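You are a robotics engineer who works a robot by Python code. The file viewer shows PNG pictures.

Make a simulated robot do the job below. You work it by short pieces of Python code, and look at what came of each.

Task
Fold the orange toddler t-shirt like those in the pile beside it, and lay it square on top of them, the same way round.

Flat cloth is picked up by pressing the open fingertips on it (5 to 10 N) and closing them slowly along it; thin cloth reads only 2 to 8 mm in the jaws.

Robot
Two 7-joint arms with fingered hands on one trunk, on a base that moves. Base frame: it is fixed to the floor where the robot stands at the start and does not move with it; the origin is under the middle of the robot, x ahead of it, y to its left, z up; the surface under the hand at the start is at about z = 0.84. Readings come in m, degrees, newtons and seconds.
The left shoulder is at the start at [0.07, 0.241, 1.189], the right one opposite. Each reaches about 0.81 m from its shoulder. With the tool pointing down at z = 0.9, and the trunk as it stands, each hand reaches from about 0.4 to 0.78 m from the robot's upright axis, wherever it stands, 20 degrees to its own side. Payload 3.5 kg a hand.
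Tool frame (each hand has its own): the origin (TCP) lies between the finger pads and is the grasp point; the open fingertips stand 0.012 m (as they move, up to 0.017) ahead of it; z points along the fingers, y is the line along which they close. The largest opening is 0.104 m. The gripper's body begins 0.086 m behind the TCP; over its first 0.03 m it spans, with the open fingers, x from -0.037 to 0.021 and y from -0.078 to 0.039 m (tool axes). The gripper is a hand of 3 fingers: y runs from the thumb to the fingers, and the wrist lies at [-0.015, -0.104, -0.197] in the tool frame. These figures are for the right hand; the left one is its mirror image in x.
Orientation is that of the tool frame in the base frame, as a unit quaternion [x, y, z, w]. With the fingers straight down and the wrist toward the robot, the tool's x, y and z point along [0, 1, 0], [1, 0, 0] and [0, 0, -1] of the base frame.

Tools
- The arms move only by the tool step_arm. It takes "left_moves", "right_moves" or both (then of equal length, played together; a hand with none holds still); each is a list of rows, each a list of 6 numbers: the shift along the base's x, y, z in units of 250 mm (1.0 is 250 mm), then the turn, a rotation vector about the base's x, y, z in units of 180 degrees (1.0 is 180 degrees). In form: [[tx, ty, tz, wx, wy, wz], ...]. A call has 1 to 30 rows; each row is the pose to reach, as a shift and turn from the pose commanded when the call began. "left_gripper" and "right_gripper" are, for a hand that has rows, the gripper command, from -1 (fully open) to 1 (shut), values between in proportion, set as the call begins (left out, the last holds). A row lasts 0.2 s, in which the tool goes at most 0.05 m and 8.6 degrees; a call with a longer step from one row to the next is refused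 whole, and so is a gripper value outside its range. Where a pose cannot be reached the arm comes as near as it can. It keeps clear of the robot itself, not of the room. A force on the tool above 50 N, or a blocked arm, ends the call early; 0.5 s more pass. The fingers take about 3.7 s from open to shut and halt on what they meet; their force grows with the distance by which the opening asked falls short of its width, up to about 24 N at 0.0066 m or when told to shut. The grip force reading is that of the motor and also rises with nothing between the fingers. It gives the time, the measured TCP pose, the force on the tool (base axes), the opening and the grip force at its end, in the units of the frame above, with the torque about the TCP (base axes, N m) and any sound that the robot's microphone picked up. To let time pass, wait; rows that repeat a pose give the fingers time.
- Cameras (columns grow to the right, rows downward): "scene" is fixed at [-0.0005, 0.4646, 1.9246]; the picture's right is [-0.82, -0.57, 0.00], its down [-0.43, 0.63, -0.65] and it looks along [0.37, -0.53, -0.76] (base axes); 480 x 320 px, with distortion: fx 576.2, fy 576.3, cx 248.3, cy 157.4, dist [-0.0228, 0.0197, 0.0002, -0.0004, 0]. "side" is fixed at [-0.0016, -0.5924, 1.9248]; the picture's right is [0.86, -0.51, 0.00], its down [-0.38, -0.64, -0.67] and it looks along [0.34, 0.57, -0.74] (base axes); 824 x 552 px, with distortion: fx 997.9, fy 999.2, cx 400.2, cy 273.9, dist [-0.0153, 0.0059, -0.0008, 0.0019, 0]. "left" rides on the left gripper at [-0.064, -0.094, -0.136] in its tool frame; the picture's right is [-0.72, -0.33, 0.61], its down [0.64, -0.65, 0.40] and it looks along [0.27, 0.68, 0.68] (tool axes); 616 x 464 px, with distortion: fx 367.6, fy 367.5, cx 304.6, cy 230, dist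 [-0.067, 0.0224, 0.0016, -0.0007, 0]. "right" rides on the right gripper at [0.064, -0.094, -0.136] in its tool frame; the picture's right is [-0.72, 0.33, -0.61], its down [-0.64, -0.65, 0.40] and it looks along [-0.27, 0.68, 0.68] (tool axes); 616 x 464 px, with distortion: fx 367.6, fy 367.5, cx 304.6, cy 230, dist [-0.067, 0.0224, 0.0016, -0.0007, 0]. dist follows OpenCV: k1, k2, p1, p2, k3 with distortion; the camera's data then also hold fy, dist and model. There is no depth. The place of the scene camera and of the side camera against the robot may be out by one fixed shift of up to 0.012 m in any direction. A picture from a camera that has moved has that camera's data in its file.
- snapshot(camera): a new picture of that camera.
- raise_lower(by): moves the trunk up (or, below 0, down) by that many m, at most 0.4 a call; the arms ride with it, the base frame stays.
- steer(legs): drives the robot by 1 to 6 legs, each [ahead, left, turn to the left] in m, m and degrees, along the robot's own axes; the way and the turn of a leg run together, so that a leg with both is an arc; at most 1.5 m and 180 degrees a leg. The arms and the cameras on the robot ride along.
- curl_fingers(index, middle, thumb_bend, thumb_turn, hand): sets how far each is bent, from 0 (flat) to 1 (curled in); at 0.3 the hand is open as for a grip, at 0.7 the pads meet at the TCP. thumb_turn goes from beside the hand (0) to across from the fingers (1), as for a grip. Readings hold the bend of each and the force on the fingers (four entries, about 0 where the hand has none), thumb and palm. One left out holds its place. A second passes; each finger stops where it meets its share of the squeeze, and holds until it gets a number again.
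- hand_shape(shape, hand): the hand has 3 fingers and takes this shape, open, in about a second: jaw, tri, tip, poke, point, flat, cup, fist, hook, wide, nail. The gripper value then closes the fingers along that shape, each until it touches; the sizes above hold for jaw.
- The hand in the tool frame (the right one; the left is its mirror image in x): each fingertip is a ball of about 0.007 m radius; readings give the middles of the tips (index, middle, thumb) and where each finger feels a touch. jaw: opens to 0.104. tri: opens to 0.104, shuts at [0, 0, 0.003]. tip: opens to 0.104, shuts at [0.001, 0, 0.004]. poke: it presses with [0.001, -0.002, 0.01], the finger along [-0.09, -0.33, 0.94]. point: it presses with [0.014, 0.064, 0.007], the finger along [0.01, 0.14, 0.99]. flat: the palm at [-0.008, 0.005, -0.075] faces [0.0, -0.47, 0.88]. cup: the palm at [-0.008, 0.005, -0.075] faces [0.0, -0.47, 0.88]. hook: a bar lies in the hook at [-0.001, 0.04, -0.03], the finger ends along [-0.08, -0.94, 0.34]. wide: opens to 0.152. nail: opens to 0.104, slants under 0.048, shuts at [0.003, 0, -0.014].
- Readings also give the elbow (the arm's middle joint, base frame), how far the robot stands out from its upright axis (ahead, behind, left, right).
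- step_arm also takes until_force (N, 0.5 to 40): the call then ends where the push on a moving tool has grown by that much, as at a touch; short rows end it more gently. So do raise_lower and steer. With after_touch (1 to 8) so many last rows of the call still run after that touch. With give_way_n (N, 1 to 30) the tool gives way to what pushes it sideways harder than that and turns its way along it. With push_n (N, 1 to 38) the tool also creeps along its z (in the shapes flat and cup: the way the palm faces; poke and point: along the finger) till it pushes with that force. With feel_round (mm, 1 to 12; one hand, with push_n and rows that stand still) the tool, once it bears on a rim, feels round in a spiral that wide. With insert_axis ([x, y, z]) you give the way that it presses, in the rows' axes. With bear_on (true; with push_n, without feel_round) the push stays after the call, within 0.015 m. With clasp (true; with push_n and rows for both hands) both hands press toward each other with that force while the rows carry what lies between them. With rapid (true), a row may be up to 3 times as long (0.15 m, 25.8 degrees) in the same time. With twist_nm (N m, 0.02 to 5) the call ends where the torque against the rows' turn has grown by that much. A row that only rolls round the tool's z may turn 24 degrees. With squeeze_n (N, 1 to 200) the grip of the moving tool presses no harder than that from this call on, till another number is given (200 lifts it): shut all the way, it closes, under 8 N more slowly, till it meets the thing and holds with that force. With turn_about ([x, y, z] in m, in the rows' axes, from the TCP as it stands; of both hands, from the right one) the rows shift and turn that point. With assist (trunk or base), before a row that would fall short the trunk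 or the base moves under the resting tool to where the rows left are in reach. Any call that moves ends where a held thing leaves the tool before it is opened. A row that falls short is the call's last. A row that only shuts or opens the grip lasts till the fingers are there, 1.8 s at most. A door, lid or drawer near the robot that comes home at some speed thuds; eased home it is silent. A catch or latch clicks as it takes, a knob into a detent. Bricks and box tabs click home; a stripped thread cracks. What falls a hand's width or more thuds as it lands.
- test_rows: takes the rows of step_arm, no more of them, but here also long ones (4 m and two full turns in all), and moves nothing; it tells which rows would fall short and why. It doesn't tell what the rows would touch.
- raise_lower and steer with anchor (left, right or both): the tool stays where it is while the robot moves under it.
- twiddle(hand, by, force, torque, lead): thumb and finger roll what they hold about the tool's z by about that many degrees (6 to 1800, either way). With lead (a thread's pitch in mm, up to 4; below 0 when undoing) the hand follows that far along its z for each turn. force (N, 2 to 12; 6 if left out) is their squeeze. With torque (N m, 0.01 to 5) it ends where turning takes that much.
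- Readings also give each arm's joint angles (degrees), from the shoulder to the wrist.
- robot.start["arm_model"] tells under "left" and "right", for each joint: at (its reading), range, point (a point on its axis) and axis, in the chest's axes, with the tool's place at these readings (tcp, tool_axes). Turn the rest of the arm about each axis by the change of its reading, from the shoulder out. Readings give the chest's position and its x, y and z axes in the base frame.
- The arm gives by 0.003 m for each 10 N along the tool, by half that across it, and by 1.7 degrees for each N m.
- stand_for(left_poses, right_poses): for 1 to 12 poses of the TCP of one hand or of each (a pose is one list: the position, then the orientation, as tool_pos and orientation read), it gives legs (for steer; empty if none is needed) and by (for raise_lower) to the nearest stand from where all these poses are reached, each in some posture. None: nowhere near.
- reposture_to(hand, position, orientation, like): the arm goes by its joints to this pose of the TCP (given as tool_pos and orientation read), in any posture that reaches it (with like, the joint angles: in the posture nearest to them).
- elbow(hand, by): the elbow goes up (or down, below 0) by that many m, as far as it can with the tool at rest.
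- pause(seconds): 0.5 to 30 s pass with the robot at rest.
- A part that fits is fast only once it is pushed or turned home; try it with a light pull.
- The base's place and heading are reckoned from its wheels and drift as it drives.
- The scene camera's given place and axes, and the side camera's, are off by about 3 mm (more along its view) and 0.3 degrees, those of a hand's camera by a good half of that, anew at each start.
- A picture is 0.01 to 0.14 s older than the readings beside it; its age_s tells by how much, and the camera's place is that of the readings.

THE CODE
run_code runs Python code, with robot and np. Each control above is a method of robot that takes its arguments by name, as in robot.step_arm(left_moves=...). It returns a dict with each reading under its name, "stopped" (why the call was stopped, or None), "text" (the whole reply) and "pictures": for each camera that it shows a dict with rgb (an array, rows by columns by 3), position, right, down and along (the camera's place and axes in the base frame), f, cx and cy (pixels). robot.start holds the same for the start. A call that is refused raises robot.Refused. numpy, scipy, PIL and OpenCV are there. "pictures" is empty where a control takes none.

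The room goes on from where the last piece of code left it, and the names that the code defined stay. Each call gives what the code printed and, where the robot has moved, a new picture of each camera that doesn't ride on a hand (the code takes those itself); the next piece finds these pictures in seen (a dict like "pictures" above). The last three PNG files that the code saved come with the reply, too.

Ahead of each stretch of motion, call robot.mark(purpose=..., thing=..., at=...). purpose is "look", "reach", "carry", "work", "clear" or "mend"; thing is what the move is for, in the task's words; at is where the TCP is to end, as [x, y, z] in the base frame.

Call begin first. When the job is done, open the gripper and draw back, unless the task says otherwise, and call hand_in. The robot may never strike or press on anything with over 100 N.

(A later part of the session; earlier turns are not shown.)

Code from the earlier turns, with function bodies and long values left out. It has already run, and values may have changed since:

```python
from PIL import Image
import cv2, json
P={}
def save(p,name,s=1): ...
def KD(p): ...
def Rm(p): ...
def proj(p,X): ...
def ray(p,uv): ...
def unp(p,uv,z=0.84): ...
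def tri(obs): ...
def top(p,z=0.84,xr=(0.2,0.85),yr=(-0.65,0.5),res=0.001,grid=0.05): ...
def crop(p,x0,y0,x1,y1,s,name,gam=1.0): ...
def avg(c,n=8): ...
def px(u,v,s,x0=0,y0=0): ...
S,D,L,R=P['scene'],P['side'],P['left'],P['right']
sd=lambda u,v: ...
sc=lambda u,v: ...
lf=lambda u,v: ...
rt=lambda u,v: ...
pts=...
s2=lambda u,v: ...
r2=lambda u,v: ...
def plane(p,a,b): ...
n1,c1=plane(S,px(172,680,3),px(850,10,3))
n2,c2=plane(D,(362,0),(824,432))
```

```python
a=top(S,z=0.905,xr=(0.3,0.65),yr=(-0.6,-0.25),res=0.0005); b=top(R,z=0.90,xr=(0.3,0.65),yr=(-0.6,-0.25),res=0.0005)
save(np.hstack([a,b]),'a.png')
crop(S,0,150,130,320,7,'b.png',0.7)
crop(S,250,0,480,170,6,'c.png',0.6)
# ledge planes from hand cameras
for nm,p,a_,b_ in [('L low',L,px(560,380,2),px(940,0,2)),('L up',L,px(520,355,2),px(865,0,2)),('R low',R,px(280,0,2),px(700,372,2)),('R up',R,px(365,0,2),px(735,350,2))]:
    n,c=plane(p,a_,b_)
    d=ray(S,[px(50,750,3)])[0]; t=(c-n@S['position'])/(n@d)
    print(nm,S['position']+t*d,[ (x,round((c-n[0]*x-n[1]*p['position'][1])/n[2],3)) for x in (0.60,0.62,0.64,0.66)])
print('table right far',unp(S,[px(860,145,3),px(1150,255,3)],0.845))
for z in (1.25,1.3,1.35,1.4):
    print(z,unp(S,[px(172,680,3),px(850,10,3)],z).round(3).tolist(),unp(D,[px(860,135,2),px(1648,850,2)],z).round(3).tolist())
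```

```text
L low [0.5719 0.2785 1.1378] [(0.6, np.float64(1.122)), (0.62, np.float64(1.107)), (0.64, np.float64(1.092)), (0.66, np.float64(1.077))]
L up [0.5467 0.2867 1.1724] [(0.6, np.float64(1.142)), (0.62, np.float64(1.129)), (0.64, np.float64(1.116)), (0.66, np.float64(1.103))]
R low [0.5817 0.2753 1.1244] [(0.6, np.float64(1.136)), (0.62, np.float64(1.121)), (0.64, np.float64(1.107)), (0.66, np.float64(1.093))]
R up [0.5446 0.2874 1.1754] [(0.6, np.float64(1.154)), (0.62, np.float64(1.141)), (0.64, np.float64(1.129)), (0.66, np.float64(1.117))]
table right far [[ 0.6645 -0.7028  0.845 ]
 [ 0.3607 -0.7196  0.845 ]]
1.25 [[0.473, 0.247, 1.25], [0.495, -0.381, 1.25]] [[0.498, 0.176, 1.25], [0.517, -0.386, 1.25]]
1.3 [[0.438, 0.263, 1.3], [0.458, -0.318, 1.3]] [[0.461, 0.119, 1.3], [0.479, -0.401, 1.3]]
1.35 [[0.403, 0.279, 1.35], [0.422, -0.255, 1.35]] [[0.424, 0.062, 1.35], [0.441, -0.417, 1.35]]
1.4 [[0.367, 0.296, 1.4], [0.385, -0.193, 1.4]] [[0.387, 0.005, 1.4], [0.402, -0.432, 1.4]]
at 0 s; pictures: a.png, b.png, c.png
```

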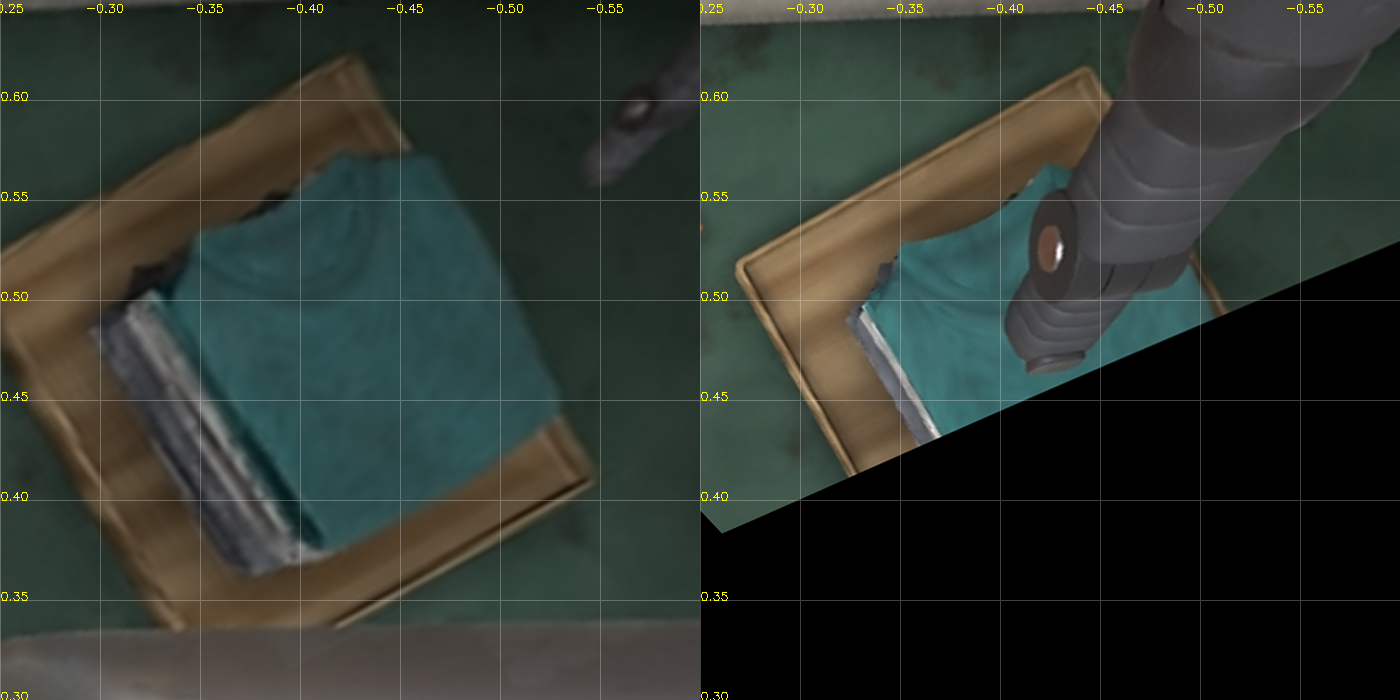

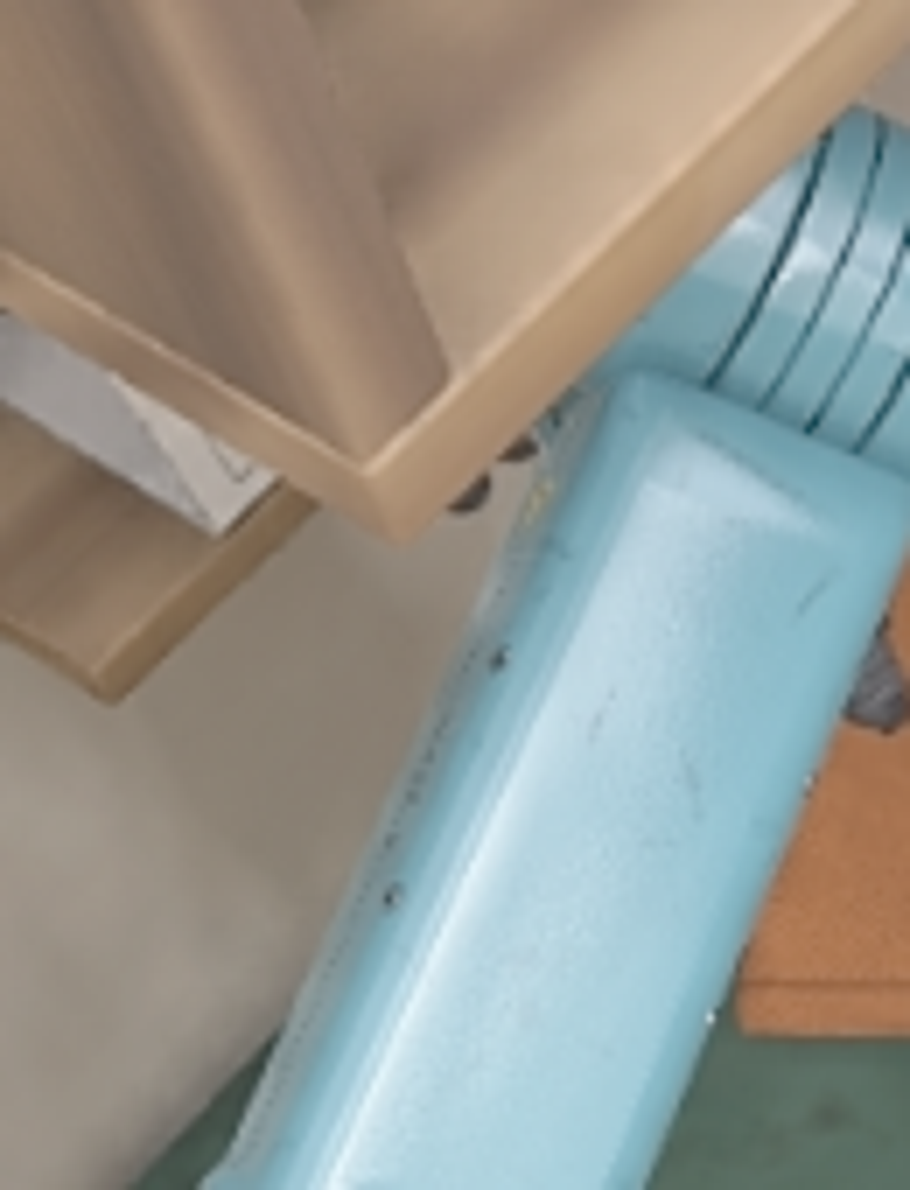

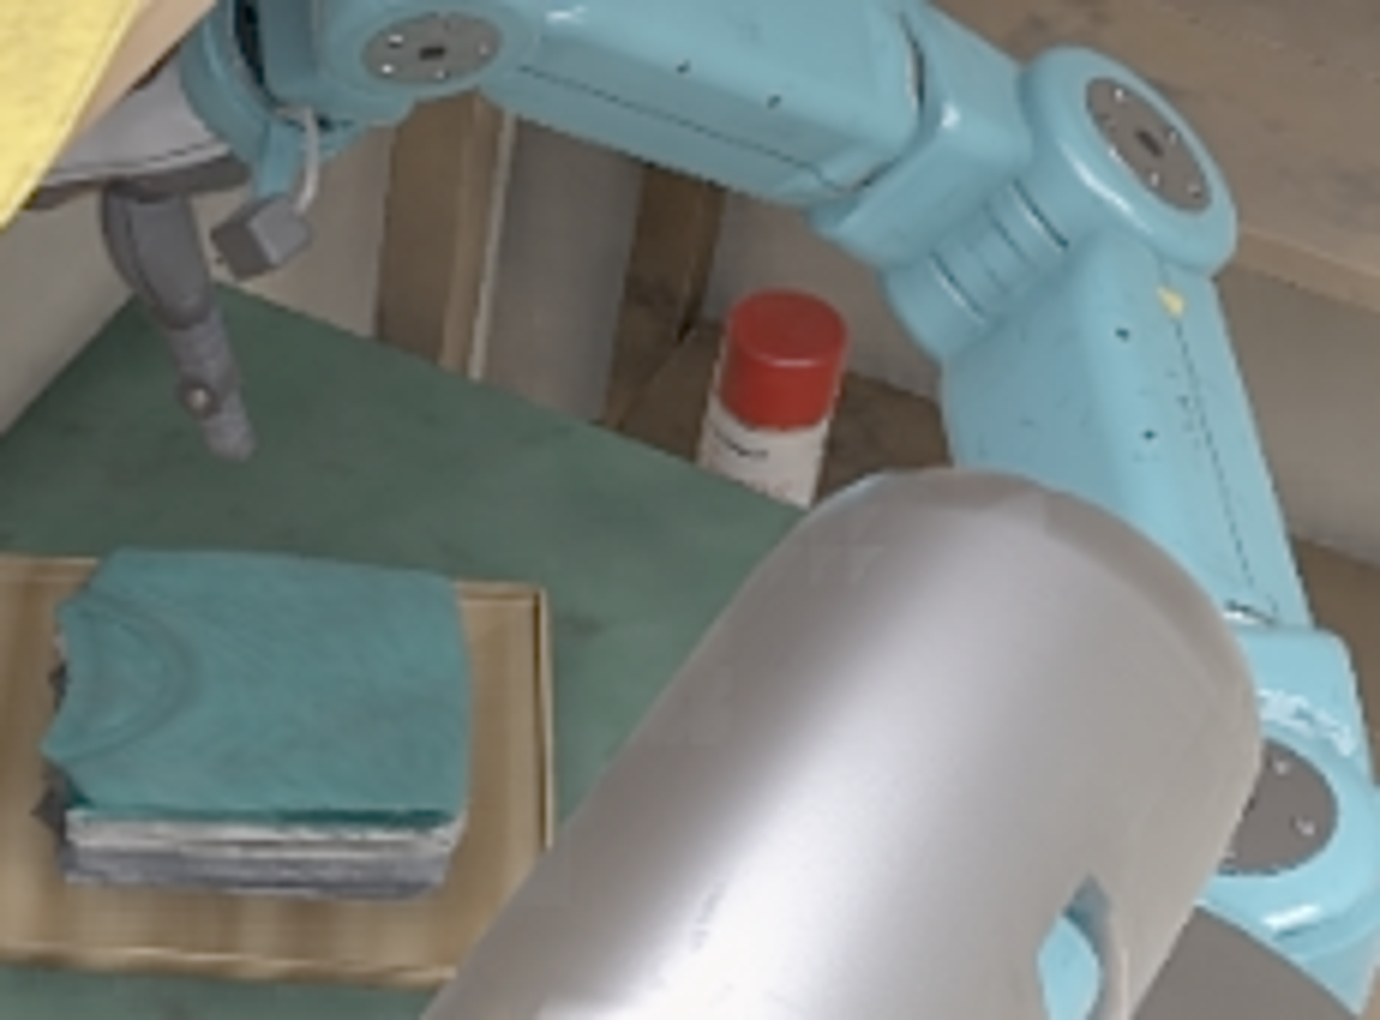

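```python
from scipy.spatial.transform import Rotation as Rot, Slerp
R0=Rot.from_matrix(np.array([[0,1,0],[1,0,0],[0,0,-1.]]).T)
def ori(yaw=0,roll=0,pitch=0):
    # pitch>0: fingers tilt forward; roll: about base x; yaw last
    return Rot.from_euler('z',yaw,degrees=True)*Rot.from_euler('x',roll,degrees=True)*Rot.from_euler('y',-pitch,degrees=True)*R0
def pose(p,r): return list(map(float,p))+list(map(float,r.as_quat()))
def sf(l,r):
    o=robot.stand_for(left_poses=l,right_poses=r) if l and r else (robot.stand_for(left_poses=l) if l else robot.stand_for(right_poses=r))
    return o.get('text') if isinstance(o,dict) else o
L1=[pose((0.535,0.165,0.855),ori()),pose((0.53,0.035,0.98),ori(roll=25)),pose((0.54,-0.09,0.87),ori(roll=45))]
R1=[pose((0.315,0.088,0.855),ori()),pose((0.32,-0.03,0.87),ori(roll=60))]
print('1: left far',sf(L1,R1))
print('1: right far',sf(R1[:1]+[pose((0.32,-0.03,0.87),ori(roll=45))],L1))
F2=[pose((0.58,0.025,0.86),ori()),pose((0.585,-0.11,0.99),ori(roll=25)),pose((0.59,-0.245,0.87),ori(roll=45))]
N2=[pose((0.33,0.02,0.86),ori()),pose((0.335,-0.11,0.99),ori(roll=25)),pose((0.34,-0.25,0.87),ori(roll=45))]
print('2: left far',sf(F2,N2)); print('2: right far',sf(N2,F2))
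print(sf(None,R1[:1]))
print(sf(L1,None))
```

```text
1: left far legs: [[-0.075, 0.0, 0.0], [0.0, 0.0, -15.0]]
by: -0.1
1: right far legs: None
by: None
2: left far legs: None
by: None
2: right far legs: None
by: None
legs: []
by: 0.1
legs: [[0.0, -0.15, 0.0]]
by: -0.1
at 0 s; pictures: scene, side
```

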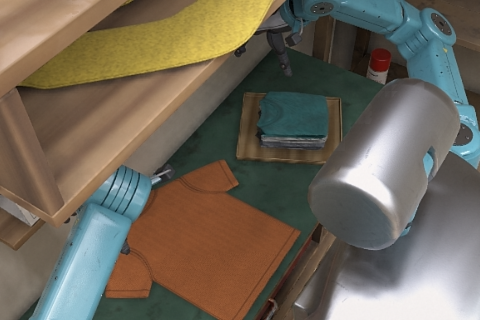

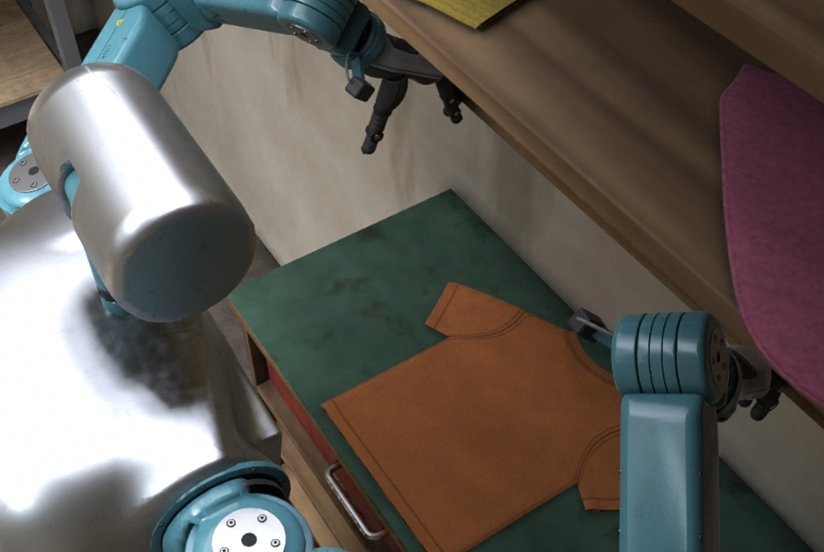

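```python
AM=robot.start['arm_model']
def fk(h,q):
    m=AM[h]; Rr=np.eye(3); t=np.zeros(3); pts=[];axs=[]
    for i in range(7):
        a=np.array(m['axis'][i]);a/=np.linalg.norm(a); p=np.array(m['point'][i])
        pts.append(Rr@p+t); axs.append(Rr@a)
        th=np.radians(q[i]-m['at'][i]); K=np.array([[0,-a[2],a[1]],[a[2],0,-a[0]],[-a[1],a[0],0]])
        Ri=np.eye(3)+np.sin(th)*K+(1-np.cos(th))*K@K
        t=t+Rr@(p-Ri@p); Rr=Rr@Ri
    return Rr@np.array(m['tcp'])+t, Rr@np.array(m['tool_axes']).T, np.array(pts), np.array(axs)
for h in ('left','right'):
    x,Rt,pts,ax=fk(h,AM[h]['at']); print(np.linalg.norm(pts[3]-pts[1]),np.linalg.norm(pts[5]-pts[3]))
    for q4 in (2,20,40,144):
        q=list(AM[h]['at']);q[3]=q4; pts=fk(h,q)[2]; print(q4,np.linalg.norm(pts[5]-pts[1]))
ST=robot.start
def cur(h,st=None):
    st=st or ST
    return np.array(st[h+'_tool_pos'],float),Rot.from_quat(st[h+'_orientation'])
def rows_from(p0,r0,poses):
    return [list(map(float,np.r_[(np.array(p)-p0)/0.25,(r*r0.inv()).as_rotvec()/np.pi])) for p,r in poses]
def to_stand(poses,b):
    bx,by,th,dz=b; Rz=Rot.from_euler('z',-th,degrees=True)
    return [(Rz.apply(np.array(p)-[bx,by,dz]),Rz*r) for p,r in poses]
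def tr(Lp,Rp,b=(0,0,0,0)):
    kw={}
    if Lp: kw['left_moves']=rows_from(*cur('left'),to_stand(Lp,b))
    if Rp: kw['right_moves']=rows_from(*cur('right'),to_stand(Rp,b))
    return robot.test_rows(**kw)
L1=[((0.535,0.165,0.95),ori()),((0.535,0.165,0.855),ori()),((0.53,0.035,0.98),ori(roll=25)),((0.54,-0.09,0.87),ori(roll=45))]
R1=[((0.315,0.0,0.95),ori()),((0.315,0.088,0.855),ori()),((0.317,0.03,0.91),ori(roll=30)),((0.32,-0.03,0.87),ori(roll=60))]
o=tr(L1,R1,(0,0,0,0)); print(o)
for b in [(-0.075,0,-15,-0.1),(-0.075,0,0,-0.1),(-0.075,-0.1,0,0),(-0.05,0,0,0)]:
    print(b,tr(L1,R1,b)['text'])
```

```text
0.30297952076006723 0.2798409548297032
2 0.580887837810013
20 0.5811603371179522
40 0.5647182822007193
144 0.23495081772483545
0.30302735850084556 0.27994031506733713
2 0.5810426206911314
20 0.5812995869540047
40 0.5648361456442542
144 0.23491471588855
{'stopped': None, 'text': "left hand would fall short: row 4 (row 4: joint 2 at its end (1 is at the shoulder); short by 0.054 m and 6.0 degrees; no clear posture reaches the last pose from here; it does with the base 0.0 m ahead and -0.1 to the left; it does with the tool turned by [0.0, -21.0, -21.0] degrees about the base axes; with assist the robot looks for a place from which the rows are in reach)\nright hand would fall short: row 1, 2, 3, 4 (row 1: the arm would meet the robot's body; short by 0.029 m and 0.0 degrees; another posture of the arm reaches the last pose; with assist the robot looks for a place from which the rows are in reach)\nleft fingertips at the last pose, as now bent (base frame): [[0.598, -0.092, 0.864], [0.599, -0.079, 0.875], [0.481, -0.089, 0.869]]\nright fingertips at the last pose, as now bent (base frame): [[0.378, -0.024, 0.874], [0.379, -0.032, 0.859], [0.261, -0.028, 0.869]]", 'left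 hand would fall short': 'row 4 (row 4: joint 2 at its end (1 is at the shoulder); short by 0.054 m and 6.0 degrees; no clear posture reaches the last pose from here; it does with the base 0.0 m ahead and -0.1 to the left; it does with the tool turned by [0.0, -21.0, -21.0] degrees about the base axes; with assist the robot looks for a place from which the rows are in reach)', 'right hand would fall short': "row 1, 2, 3, 4 (row 1: the arm would meet the robot's body; short by 0.029 m and 0.0 degrees; another posture of the arm reaches the last pose; with assist the robot looks for a place from which the rows are in reach)", 'left fingertips at the last pose, as now bent (base frame)': [[0.598, -0.092, 0.864], [0.599, -0.079, 0.875], [0.481, -0.089, 0.869]], 'right fingertips at the last pose, as now bent (base frame)': [[0.378, -0.024, 0.874], [0.379, -0.032, 0.859], [0.261, -0.028, 0.869]], 'pictures': {}}
(-0.075, 0, -15, -0.1) every row is in reach
left fingertips at the last pose, as now bent (base frame): [[0.674, 0.085, 0.964], [0.671, 0.098, 0.975], [0.56, 0.058, 0.969]]
right fingertips at the last pose, as now bent (base frame): [[0.444, 0.094, 0.974], [0.447, 0.087, 0.959], [0.332, 0.06, 0.969]]
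(-0.075, 0, 0, -0.1) left hand would fall short: row 4 (row 4: joint 2 at its end (1 is at the shoulder); short by 0.083 m and 10.0 degrees; no clear posture reaches the last pose from here; it does with the base 0.071 m ahead and -0.071 to the left; it does with the tool turned by [-21.0, -15.0, -15.0] degrees about the base axes; with assist the robot looks for a place from which the rows are in reach)
left fingertips at the last pose, as now bent (base frame): [[0.673, -0.092, 0.964], [0.674, -0.079, 0.975], [0.556, -0.089, 0.969]]
right fingertips at the last pose, as now bent (base frame): [[0.453, -0.024, 0.974], [0.454, -0.032, 0.959], [0.336, -0.028, 0.969]]
(-0.075, -0.1, 0, 0) left hand would fall short: row 4 (row 4: joint 2 at its end (1 is at the shoulder); short by 0.016 m and 2.0 degrees; the last pose is in reach with the trunk moved by -0.15 m; with assist the robot looks for a place from which the rows are in reach)
left fingertips at the last pose, as now bent (base frame): [[0.673, 0.008, 0.864], [0.674, 0.021, 0.875], [0.556, 0.011, 0.869]]
right fingertips at the last pose, as now bent (base frame): [[0.453, 0.076, 0.874], [0.454, 0.068, 0.859], [0.336, 0.072, 0.869]]
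(-0.05, 0, 0, 0) left hand would fall short: row 4 (row 4: joint 2 at its end (1 is at the shoulder); short by 0.075 m and 9.0 degrees; no clear posture reaches the last pose from here; it does with the base 0.0 m ahead and -0.1 to the left and the trunk moved by -0.15; it does with the tool turned by [-21.0, -15.0, -15.0] degrees about the base axes; with assist the robot looks for a place from which the rows are in reach)
left fingertips at the last pose, as now bent (base frame): [[0.648, -0.092, 0.864], [0.649, -0.079, 0.875], [0.531, -0.089, 0.869]]
right fingertips at the last pose, as now bent (base frame): [[0.428, -0.024, 0.874], [0.429, -0.032, 0.859], [0.311, -0.028, 0.869]]
at 0 s; pictures: scene, side
```

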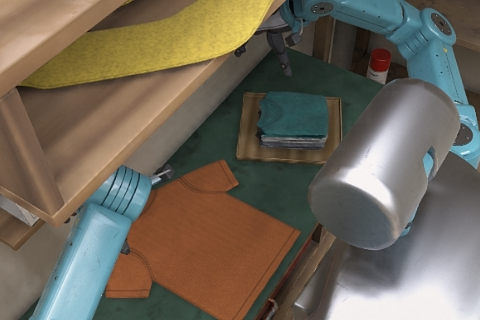

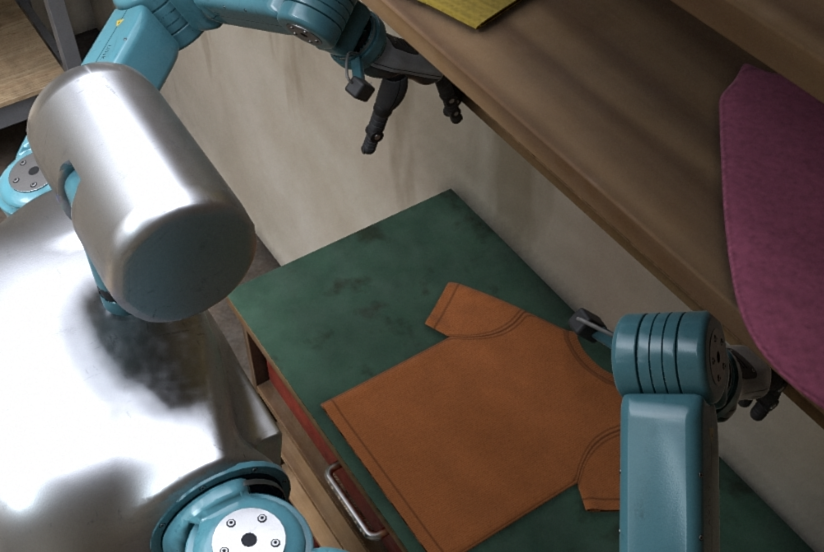

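```python
import time,re,itertools
def short(o):
    out=[]
    for h in ('left','right'):
        k=h+' hand would fall short'
        out.append(h[0]+':'+(o[k][:110] if k in o else 'ok'))
    return out
def ok(o): return 'every row is in reach' in o['text']
F1=[((0.535,0.10,1.0),ori()),((0.535,0.165,0.855),ori()),((0.53,0.035,0.98),ori(roll=30)),((0.54,-0.09,0.87),ori(roll=60))]
N1=[((0.315,0.12,0.98),ori()),((0.315,0.088,0.855),ori()),((0.317,0.03,0.91),ori(roll=25)),((0.32,-0.03,0.87),ori(roll=50))]
t=time.time()
for b in itertools.product((-0.08,-0.14),(0.05,-0.05,-0.15),(0,15,30),(-0.1,)):
    o=tr(N1,F1,b); print(b,short(o))
print(time.time()-t)
```

```text
(-0.08, 0.05, 0, -0.1) ['l:row 4 (row 4: joint 2, 6 at its end (1 is at the shoulder); short by 0.029 m and 10.0 degrees; no clear postur', 'r:ok']
(-0.08, 0.05, 15, -0.1) ['l:row 4 (row 4: joint 2 at its end (1 is at the shoulder); short by 0.067 m and 23.0 degrees; no clear posture r', 'r:ok']
(-0.08, 0.05, 30, -0.1) ['l:row 3, 4 (row 3: joint 2 at its end (1 is at the shoulder); short by 0.036 m and 11.0 degrees; no clear postur', 'r:ok']
(-0.08, -0.05, 0, -0.1) ['l:ok', 'r:row 1, 2, 3 (row 1: joint 2 at its end (1 is at the shoulder); short by 0.018 m and 0.0 degrees; another postu']
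(-0.08, -0.05, 15, -0.1) ['l:row 4 (row 4: joint 2, 6 at its end (1 is at the shoulder); short by 0.018 m and 6.0 degrees; no clear posture', 'r:ok']
(-0.08, -0.05, 30, -0.1) ['l:row 4 (row 4: joint 2 at its end (1 is at the shoulder); short by 0.053 m and 19.0 degrees; no clear posture r', 'r:ok']
(-0.08, -0.15, 0, -0.1) ['l:row 2, 3 (row 2: joint 4 at its end (1 is at the shoulder); short by 0.107 m and 0.0 degrees; another posture ', 'r:row 1, 2, 3 (row 1: joint 2 at its end (1 is at the shoulder); short by 0.107 m and 0.0 degrees; another postu']
(-0.08, -0.15, 15, -0.1) ['l:ok', 'r:row 1, 2, 3 (row 1: joint 2 at its end (1 is at the shoulder); short by 0.02 m and 1.0 degrees; another postur']
(-0.08, -0.15, 30, -0.1) ['l:ok', 'r:ok']
(-0.14, 0.05, 0, -0.1) ['l:row 4 (row 4: joint 2, 6 at its end (1 is at the shoulder); short by 0.024 m and 8.0 degrees; no clear posture', 'r:row 2 (row 2: joint 2 at its end (1 is at the shoulder); short by 0.109 m and 0.0 degrees; another posture of ']
(-0.14, 0.05, 15, -0.1) ['l:row 4 (row 4: joint 2 at its end (1 is at the shoulder); short by 0.069 m and 24.0 degrees; no clear posture r', 'r:ok']
(-0.14, 0.05, 30, -0.1) ['l:row 3, 4 (row 3: joint 2 at its end (1 is at the shoulder); short by 0.046 m and 15.0 degrees; no clear postur', 'r:row 4 (row 4: joint 5 at its end (1 is at the shoulder); short by 0.014 m and 3.0 degrees; another posture of ']
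(-0.14, -0.05, 0, -0.1) ['l:ok', 'r:row 1, 2, 3 (row 1: joint 2 at its end (1 is at the shoulder); short by 0.064 m and 0.0 degrees; another postu']
(-0.14, -0.05, 15, -0.1) ['l:row 4 (row 4: joint 2, 6 at its end (1 is at the shoulder); short by 0.016 m and 6.0 degrees; no clear posture', 'r:row 2 (row 2: joint 2 at its end (1 is at the shoulder); short by 0.07 m and 0.0 degrees; another posture of t']
(-0.14, -0.05, 30, -0.1) ['l:row 4 (row 4: joint 2 at its end (1 is at the shoulder); short by 0.063 m and 22.0 degrees; no clear posture r', 'r:ok']
(-0.14, -0.15, 0, -0.1) ['l:ok', 'r:row 1, 2, 3 (row 1: joint 2 at its end (1 is at the shoulder); short by 0.145 m and 0.0 degrees; another postu']
(-0.14, -0.15, 15, -0.1) ['l:ok', 'r:row 1, 2, 3 (row 1: the arm is stretched; short by 0.064 m and 2.0 degrees; another posture of the arm reaches']
(-0.14, -0.15, 30, -0.1) ['l:row 4 (row 4: joint 2 at its end (1 is at the shoulder); short by 0.008 m and 3.0 degrees; no clear posture re', 'r:row 2 (row 2: the arm is stretched; short by 0.1 m and 0.0 degrees; another posture of the arm reaches the las']
5.855116367340088
at 0 s; pictures: scene, side
```

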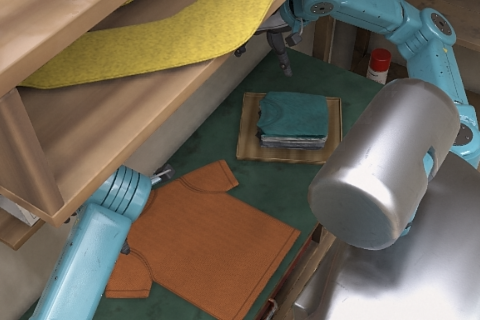

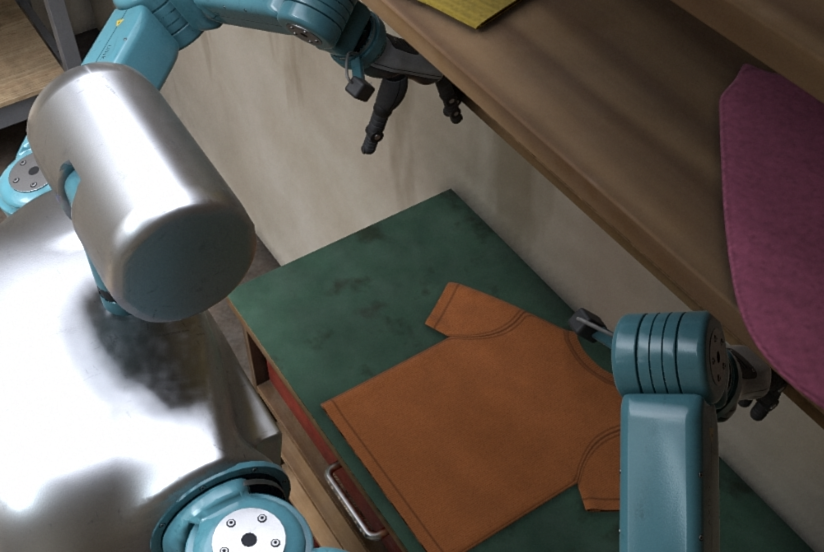

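```python
def rx(a): return Rot.from_euler('x',a,degrees=True)
def paths1(yF=65,yN=-90,aF=30,aN=60):
    F=[((0.52,0.05,1.0),ori(yF)),((0.53,0.15,0.857),ori(yF)),((0.527,0.035,0.95),rx(aF/2)*ori(yF)),((0.53,-0.055,0.87),rx(aF)*ori(yF))]
    N=[((0.315,0.12,0.98),ori(yN)),((0.31,0.07,0.857),ori(yN)),((0.31,0.03,0.89),rx(aN/2)*ori(yN)),((0.312,-0.005,0.87),rx(aN)*ori(yN))]
    return N,F
def paths2(yF=65,yN=-90,aF=40,aN=60):
    F=[((0.56,-0.03,0.95),ori(yF)),((0.60,0.01,0.86),ori(yF)),((0.60,-0.11,0.97),rx(aF*0.8)*ori(yF)),((0.607,-0.225,0.87),rx(aF)*ori(yF))]
    N=[((0.33,0.02,0.95),ori(yN)),((0.33,0.0,0.86),ori(yN)),((0.333,-0.12,0.97),rx(aN/2)*ori(yN)),((0.337,-0.235,0.875),rx(aN)*ori(yN))]
    return N,F
def s2_(o): return [re.sub(r' \(1 is at the shoulder\)','',s)[:75] for s in short(o)]
for b in itertools.product((-0.04,-0.10),(0.1,0.0,-0.1),(0,15,25),(-0.1,)):
    print(1,b,s2_(tr(*paths1(),b)))
for b in itertools.product((-0.04,-0.10),(-0.05,-0.15,-0.25),(0,15,25),(-0.1,)):
    print(2,b,s2_(tr(*paths2(),b)))
```

```text
1 (-0.04, 0.1, 0, -0.1) ['l:row 4 (row 4: joint 2 at its end; short by 0.012 m and 9.0 degrees; no cl', 'r:ok']
1 (-0.04, 0.1, 15, -0.1) ['l:row 4 (row 4: joint 2 at its end; short by 0.036 m and 31.0 degrees; no c', 'r:ok']
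1 (-0.04, 0.1, 25, -0.1) ['l:row 3, 4 (row 3: joint 2 at its end; short by 0.015 m and 9.0 degrees; no', 'r:ok']
1 (-0.04, 0.0, 0, -0.1) ['l:ok', 'r:ok']
1 (-0.04, 0.0, 15, -0.1) ['l:row 4 (row 4: joint 2 at its end; short by 0.009 m and 6.0 degrees; no cl', 'r:ok']
1 (-0.04, 0.0, 25, -0.1) ['l:row 4 (row 4: joint 2 at its end; short by 0.026 m and 21.0 degrees; no c', 'r:ok']
1 (-0.04, -0.1, 0, -0.1) ['l:ok', 'r:row 2, 3 (row 2: joint 2 at its end; short by 0.077 m and 0.0 degrees; an']
1 (-0.04, -0.1, 15, -0.1) ['l:ok', 'r:ok']
1 (-0.04, -0.1, 25, -0.1) ['l:ok', 'r:ok']
1 (-0.1, 0.1, 0, -0.1) ['l:row 4 (row 4: joint 2 at its end; short by 0.015 m and 12.0 degrees; no c', 'r:ok']
1 (-0.1, 0.1, 15, -0.1) ['l:row 4 (row 4: joint 2 at its end; short by 0.041 m and 35.0 degrees; no c', 'r:ok']
1 (-0.1, 0.1, 25, -0.1) ['l:row 3, 4 (row 3: joint 2 at its end; short by 0.026 m and 16.0 degrees; n', 'r:ok']
1 (-0.1, 0.0, 0, -0.1) ['l:ok', 'r:row 2 (row 2: the arm is stretched; short by 0.064 m and 0.0 degrees; ano']
1 (-0.1, 0.0, 15, -0.1) ['l:row 4 (row 4: joint 2 at its end; short by 0.016 m and 12.0 degrees; no c', 'r:ok']
1 (-0.1, 0.0, 25, -0.1) ['l:row 4 (row 4: joint 2 at its end; short by 0.034 m and 29.0 degrees; no c', 'r:ok']
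1 (-0.1, -0.1, 0, -0.1) ['l:ok', 'r:row 1, 2, 3 (row 1: the arm is stretched; short by 0.026 m and 4.0 degree']
1 (-0.1, -0.1, 15, -0.1) ['l:ok', 'r:row 2 (row 2: the arm is stretched; short by 0.026 m and 0.0 degrees; ano']
1 (-0.1, -0.1, 25, -0.1) ['l:row 4 (row 4: joint 2 at its end; short by 0.007 m and 5.0 degrees; no cl', 'r:ok']
2 (-0.04, -0.05, 0, -0.1) ['l:row 4 (row 4: joint 2 at its end; short by 0.084 m and 19.0 degrees; no c', 'r:ok']
2 (-0.04, -0.05, 15, -0.1) ['l:row 4 (row 4: joint 2 at its end; short by 0.144 m and 33.0 degrees; no c', 'r:ok']
2 (-0.04, -0.05, 25, -0.1) ['l:row 3, 4 (row 3: joint 2 at its end; short by 0.037 m and 8.0 degrees; no', 'r:ok']
2 (-0.04, -0.15, 0, -0.1) ['l:row 4 (row 4: joint 2 at its end; short by 0.016 m and 3.0 degrees; no cl', 'r:row 2, 3 (row 2: joint 2 at its end; short by 0.065 m and 0.0 degrees; an']
2 (-0.04, -0.15, 15, -0.1) ['l:row 4 (row 4: joint 2 at its end; short by 0.079 m and 18.0 degrees; no c', 'r:ok']
2 (-0.04, -0.15, 25, -0.1) ['l:row 4 (row 4: joint 2 at its end; short by 0.12 m and 28.0 degrees; no cl', 'r:ok']
2 (-0.04, -0.25, 0, -0.1) ['l:ok', 'r:row 1, 2, 3 (row 1: joint 2 at its end; short by 0.045 m and 5.0 degrees;']
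2 (-0.04, -0.25, 15, -0.1) ['l:row 4 (row 4: joint 2 at its end; short by 0.012 m and 2.0 degrees; no cl', 'r:row 2 (row 2: the arm is stretched; short by 0.045 m and 0.0 degrees; ano']
2 (-0.04, -0.25, 25, -0.1) ['l:row 4 (row 4: joint 2 at its end; short by 0.055 m and 12.0 degrees; no c', 'r:ok']
2 (-0.1, -0.05, 0, -0.1) ['l:row 4 (row 4: joint 2 at its end; short by 0.097 m and 21.0 degrees; no c', 'r:row 2, 3, 4 (row 2: the arm is stretched; short by 0.106 m and 0.0 degree']
2 (-0.1, -0.05, 15, -0.1) ['l:row 3, 4 (row 3: joint 2 at its end; short by 0.016 m and 3.0 degrees; no', 'r:row 4 (row 4: the arm is stretched; short by 0.007 m and 0.0 degrees; the']
2 (-0.1, -0.05, 25, -0.1) ['l:row 3, 4 (row 3: joint 2 at its end; short by 0.065 m and 13.0 degrees; n', 'r:ok']
2 (-0.1, -0.15, 0, -0.1) ['l:row 4 (row 4: the arm would meet the other arm; short by 0.056 m and 12.0', 'r:row 1, 2, 3, 4 (row 1: the arm is stretched; short by 0.042 m and 6.0 deg']
2 (-0.1, -0.15, 15, -0.1) ['l:row 4 (row 4: joint 2 at its end; short by 0.098 m and 23.0 degrees; no c', 'r:row 2, 3 (row 2: the arm is stretched; short by 0.043 m and 0.0 degrees; ']
2 (-0.1, -0.15, 25, -0.1) ['l:row 4 (row 4: joint 2 at its end; short by 0.149 m and 35.0 degrees; no c', 'r:ok']
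2 (-0.1, -0.25, 0, -0.1) ['l:row 4 (row 4: the arm would meet the other arm; short by 0.023 m and 5.0 ', 'r:row 1, 2, 3, 4 (row 1: joint 2 at its end; short by 0.1 m and 12.0 degree']
2 (-0.1, -0.25, 15, -0.1) ['l:row 4 (row 4: joint 2 at its end; short by 0.031 m and 6.0 degrees; no cl', 'r:row 1, 2, 3 (row 1: the arm is stretched; short by 0.024 m and 3.0 degree']
2 (-0.1, -0.25, 25, -0.1) ['l:row 4 (row 4: joint 2 at its end; short by 0.082 m and 19.0 degrees; no c', 'r:row 2, 3 (row 2: the arm is stretched; short by 0.056 m and 0.0 degrees; ']
at 0 s; pictures: scene, side
```

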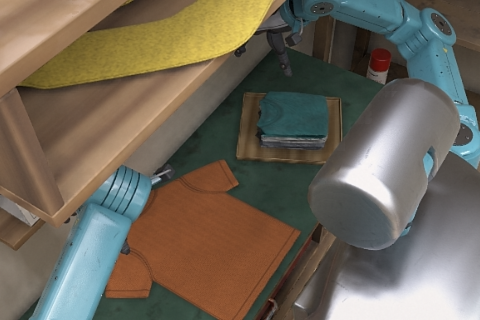

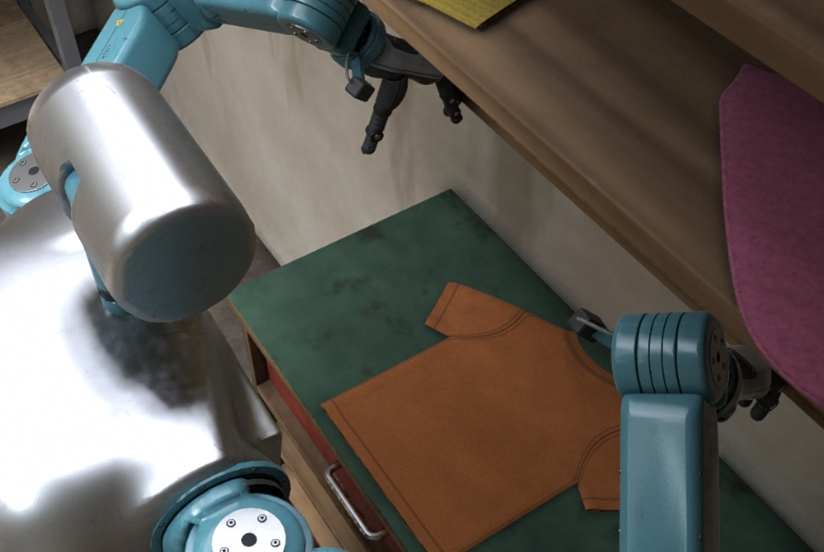

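```python
def paths1b(yF=-60,yN=90,aF=45,aN=40):
    F=[((0.52,0.15,1.0),ori(yF)),((0.52,0.15,0.857),ori(yF)),((0.52,0.035,0.95),rx(aF/2)*ori(yF)),((0.525,-0.055,0.87),rx(aF)*ori(yF))]
    N=[((0.33,-0.05,0.98),ori(yN)),((0.31,0.07,0.857),ori(yN)),((0.31,0.03,0.89),rx(aN/2)*ori(yN)),((0.312,-0.005,0.87),rx(aN)*ori(yN))]
    return F,N
def paths2b(yF=-60,yN=90,aF=45,aN=40):
    F=[((0.56,0.05,0.93),ori(yF)),((0.59,0.01,0.86),ori(yF)),((0.59,-0.11,0.95),rx(aF*0.5)*ori(yF)),((0.597,-0.225,0.87),rx(aF)*ori(yF))]
    N=[((0.33,-0.05,0.95),ori(yN)),((0.33,0.0,0.86),ori(yN)),((0.333,-0.12,0.97),rx(aN/2)*ori(yN)),((0.337,-0.235,0.875),rx(aN)*ori(yN))]
    return F,N
for b in [(0,0,0,0),(0,0,0,-0.1),(0,-0.03,0,-0.05),(0,-0.03,0,-0.1),(-0.02,-0.03,0,-0.1)]:
    print(1,b,s2_(tr(*paths1(),b)))
    print('1b',b,s2_(tr(*paths1b(),b)))
for b in itertools.product((0,-0.06),(-0.05,-0.15,-0.25,-0.33),(0,-15),(-0.1,)):
    print('2b',b,s2_(tr(*paths2b(),b)))
for b in itertools.product((0,),(-0.1,-0.15,-0.2,-0.25),(0,),(-0.1,-0.05)):
    print('2',b,s2_(tr(*paths2(yF=45,aN=50),b)))
```

```text
1 (0, 0, 0, 0) ['l:ok', 'r:ok']
1b (0, 0, 0, 0) ['l:ok', 'r:ok']
1 (0, 0, 0, -0.1) ['l:ok', 'r:ok']
1b (0, 0, 0, -0.1) ['l:ok', 'r:ok']
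1 (0, -0.03, 0, -0.05) ['l:ok', 'r:ok']
1b (0, -0.03, 0, -0.05) ['l:ok', 'r:ok']
1 (0, -0.03, 0, -0.1) ['l:ok', 'r:ok']
1b (0, -0.03, 0, -0.1) ['l:ok', 'r:ok']
1 (-0.02, -0.03, 0, -0.1) ['l:ok', 'r:ok']
1b (-0.02, -0.03, 0, -0.1) ['l:ok', 'r:ok']
2b (0, -0.05, 0, -0.1) ['l:row 4 (row 4: joint 2 at its end; short by 0.117 m and 20.0 degrees; no c', 'r:ok']
2b (0, -0.05, -15, -0.1) ['l:row 4 (row 4: joint 2 at its end; short by 0.043 m and 7.0 degrees; no cl', 'r:ok']
2b (0, -0.15, 0, -0.1) ['l:row 4 (row 4: joint 2 at its end; short by 0.047 m and 8.0 degrees; no cl', 'r:ok']
2b (0, -0.15, -15, -0.1) ['l:ok', 'r:ok']
2b (0, -0.25, 0, -0.1) ['l:ok', 'r:ok']
2b (0, -0.25, -15, -0.1) ['l:ok', 'r:row 2 (row 2: joint 2 at its end; short by 0.095 m and 0.0 degrees; anoth']
2b (0, -0.33, 0, -0.1) ['l:ok', 'r:row 2 (row 2: joint 2 at its end; short by 0.081 m and 0.0 degrees; anoth']
2b (0, -0.33, -15, -0.1) ['l:ok', 'r:row 1, 2, 3 (row 1: joint 2 at its end; short by 0.073 m and 11.0 degrees']
2b (-0.06, -0.05, 0, -0.1) ['l:row 3, 4 (row 3: the arm is stretched; short by 0.05 m and 8.0 degrees; n', 'r:ok']
2b (-0.06, -0.05, -15, -0.1) ['l:row 4 (row 4: the arm is stretched; short by 0.097 m and 15.0 degrees; no', 'r:ok']
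2b (-0.06, -0.15, 0, -0.1) ['l:row 4 (row 4: the arm is stretched; short by 0.127 m and 21.0 degrees; no', 'r:ok']
2b (-0.06, -0.15, -15, -0.1) ['l:row 4 (row 4: the arm is stretched; short by 0.028 m and 4.0 degrees; the', 'r:ok']
2b (-0.06, -0.25, 0, -0.1) ['l:row 4 (row 4: the arm is stretched; short by 0.057 m and 10.0 degrees; th', 'r:ok']
2b (-0.06, -0.25, -15, -0.1) ['l:ok', 'r:row 1, 2, 3 (row 1: joint 2 at its end; short by 0.012 m and 2.0 degrees;']
2b (-0.06, -0.33, 0, -0.1) ['l:row 4 (row 4: the arm is stretched; short by 0.003 m and 0.0 degrees; the', 'r:row 2, 3 (row 2: joint 2 at its end; short by 0.101 m and 0.0 degrees; an']
2b (-0.06, -0.33, -15, -0.1) ['l:ok', 'r:row 1, 2, 3 (row 1: joint 2 at its end; short by 0.086 m and 13.0 degrees']
2 (0, -0.1, 0, -0.1) ['l:row 4 (row 4: joint 2 at its end; short by 0.025 m and 4.0 degrees; no cl', 'r:ok']
2 (0, -0.1, 0, -0.05) ['l:row 4 (row 4: joint 2 at its end; short by 0.025 m and 4.0 degrees; no cl', 'r:ok']
2 (0, -0.15, 0, -0.1) ['l:ok', 'r:ok']
2 (0, -0.15, 0, -0.05) ['l:ok', 'r:ok']
2 (0, -0.2, 0, -0.1) ['l:ok', 'r:row 2 (row 2: joint 2 at its end; short by 0.032 m and 0.0 degrees; anoth']
2 (0, -0.2, 0, -0.05) ['l:ok', 'r:row 2 (row 2: joint 2 at its end; short by 0.036 m and 0.0 degrees; anoth']
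2 (0, -0.25, 0, -0.1) ['l:ok', 'r:row 1, 2, 3 (row 1: joint 2 at its end; short by 0.003 m and 0.0 degrees;']
2 (0, -0.25, 0, -0.05) ['l:ok', 'r:row 2, 3 (row 2: joint 2 at its end; short by 0.105 m and 0.0 degrees; an']
at 0 s; pictures: scene, side
```

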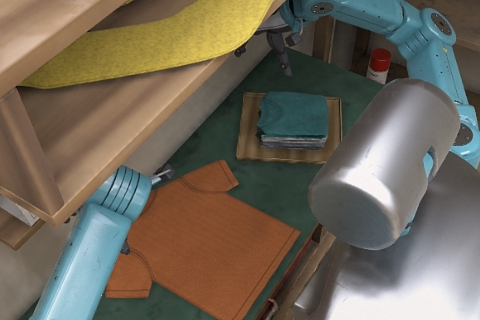

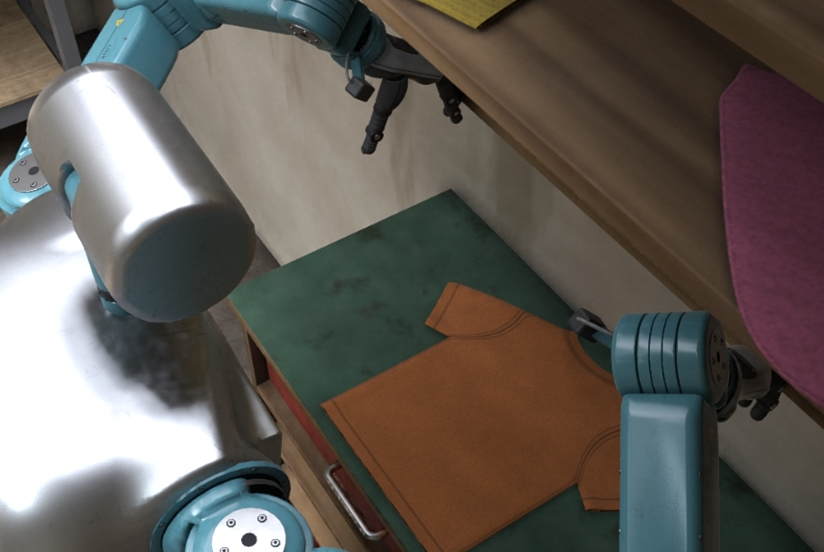

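```python
CMD={h:cur(h) for h in ('left','right')}
def gval(w): return float(np.clip(1-w/0.052,-1,1))
def upd(o):
    global ST
    ST=o; return o
def show(o,extra=()):
    print('t',o['clock'],'stopped',o['stopped'])
    for h in ('left','right'):
        print(h,o[h+'_tool_pos'],'F',o[h+'_contact_force'],'open',o[h+'_opening'],'gf',o[h+'_gripper_force'],'ff',o[h+'_finger forces'],'tips',o[h+'_fingertips'])
def smooth(t): return t*t*(3-2*t)
def line(a,b,n,ease=True,rs=(0,1)):
    sl=Slerp([0,1],Rot.concatenate([a[1],b[1]])); out=[]
    for i in range(1,n+1):
        t=i/n; s=(0.5*t+0.5*smooth(t)) if ease else t
        tr_=np.clip((t-rs[0])/(rs[1]-rs[0]),0,1); sr=(0.5*tr_+0.5*smooth(tr_)) if ease else tr_
        out.append((np.array(a[0])+(np.array(b[0])-np.array(a[0]))*s,sl(sr)))
    return out
def kwrows(Lp,Rp):
    kw={}
    if Lp: kw['left_moves']=rows_from(*CMD['left'],Lp)
    if Rp: kw['right_moves']=rows_from(*CMD['right'],Rp)
    return kw
def test(Lp,Rp):
    o=robot.test_rows(**kwrows(Lp,Rp)); return o
def go(Lp=None,Rp=None,lg=None,rg=None,check=True,**k):
    kw=kwrows(Lp,Rp)
    if check:
        o=robot.test_rows(**kw)
        if not ok(o): print(o['text']); raise RuntimeError('short')
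    if lg is not None: kw['left_gripper']=lg
    if rg is not None: kw['right_gripper']=rg
    o=upd(robot.step_arm(**kw,**k))
    for h,Pp in (('left',Lp),('right',Rp)):
        if Pp: CMD[h]=(np.array(Pp[-1][0],float),Pp[-1][1]) if (o['stopped'] is None and not k.get('push_n')) else cur(h,o)
    return o
def snap(c): return robot.snapshot(camera=c)['pictures'][c]
TH=1.9
hN=((0.3034,0.0665,0.915),ori(-90+TH)); hF=((0.529,0.1465,0.915),ori(70))
n=18
Lp=line(CMD['left'],hN,n)
Rp=line(CMD['right'],hF,n,rs=(0.25,1))
# descend a little earlier with the right hand, to get out from under the shelf
Rp=[(p-np.array([0.015,0,0.04])*np.sin(np.pi*(i+1)/n),r) for i,(p,r) in enumerate(Rp)]
print(test(Lp,Rp)['text'])
robot.mark(purpose='reach',thing='left sleeve and left hem corner of the orange t-shirt',at=[0.529,0.1465,0.857])
o=go(Lp,Rp,gval(0.036),gval(0.036)); print(o['text'])
pl,pr=avg('left',4),avg('right',4)
save(pl,'a.png',2);save(pr,'b.png',2)
```

```text
every row is in reach
left fingertips at the last pose, as now bent (base frame): [[0.299, 0.008, 0.912], [0.316, 0.008, 0.911], [0.301, 0.125, 0.913]]
right fingertips at the last pose, as now bent (base frame): [[0.543, 0.203, 0.912], [0.56, 0.198, 0.911], [0.509, 0.091, 0.913]]
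clock: 4.1
left_tool_pos: [0.3033, 0.0665, 0.9149]
left_orientation: [1.0, 0.017, -0.001, -0.002]
left_contact_force: [-0.4, -0.9, -0.1]
left_moment: [0.12, -0.04, 0.0]
left_opening: 0.0357
left_gripper_force: 0.2
left_shape: jaw
left_bend: [0.57, 0.56, 0.56, 1.0]
left_finger forces: [0.1, 0.0, 0.1, 0.0, 0.1, 0.0]
left_fingertips: [[-0.0061, 0.0246, 0.0032], [0.0119, 0.025, 0.0039], [0.0, -0.026, 0.0023]]
left_joint angles: [77.2, 48.6, -86.4, 137.1, 72.3, -55.0, -0.5]
left_elbow: [0.277, 0.448, 1.113]
right_tool_pos: [0.5291, 0.1461, 0.9147]
right_orientation: [0.173, 0.985, -0.003, 0.0]
right_contact_force: [-0.7, -0.4, 0.0]
right_moment: [0.04, -0.1, -0.06]
right_opening: 0.0338
right_gripper_force: 0.0
right_shape: jaw
right_bend: [0.56, 0.56, 0.57, 1.0]
right_finger forces: [0.0, 0.0, 0.0, 0.0, 0.0, 0.1]
right_fingertips: [[0.0057, 0.0252, 0.0043], [-0.0108, 0.0246, 0.0034], [0.0007, -0.0259, 0.0035]]
right_joint angles: [81.4, -3.8, -78.6, 61.5, 74.4, -56.3, -8.3]
right_elbow: [0.358, -0.192, 1.109]
left joints allow a turn about the tool's z of: [60.0, -10.0]
right joints allow a turn about the tool's z of: [90.0, -30.0]
trunk travel left (down, up): [-0.286, 0.468]
robot x, y, heading: [0.0019, -0.0002, -0.2]
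stands out: [0.57, 0.24, 0.51, 0.3]
chest position: [0.0501, -0.0001, 1.192]
chest axes: [[0.9903, 0.0, -0.1389], [0.0, 1.0, 0.0001], [0.1389, -0.0001, 0.9903]]
at 4 s; pictures: scene, side, a.png, b.png
```

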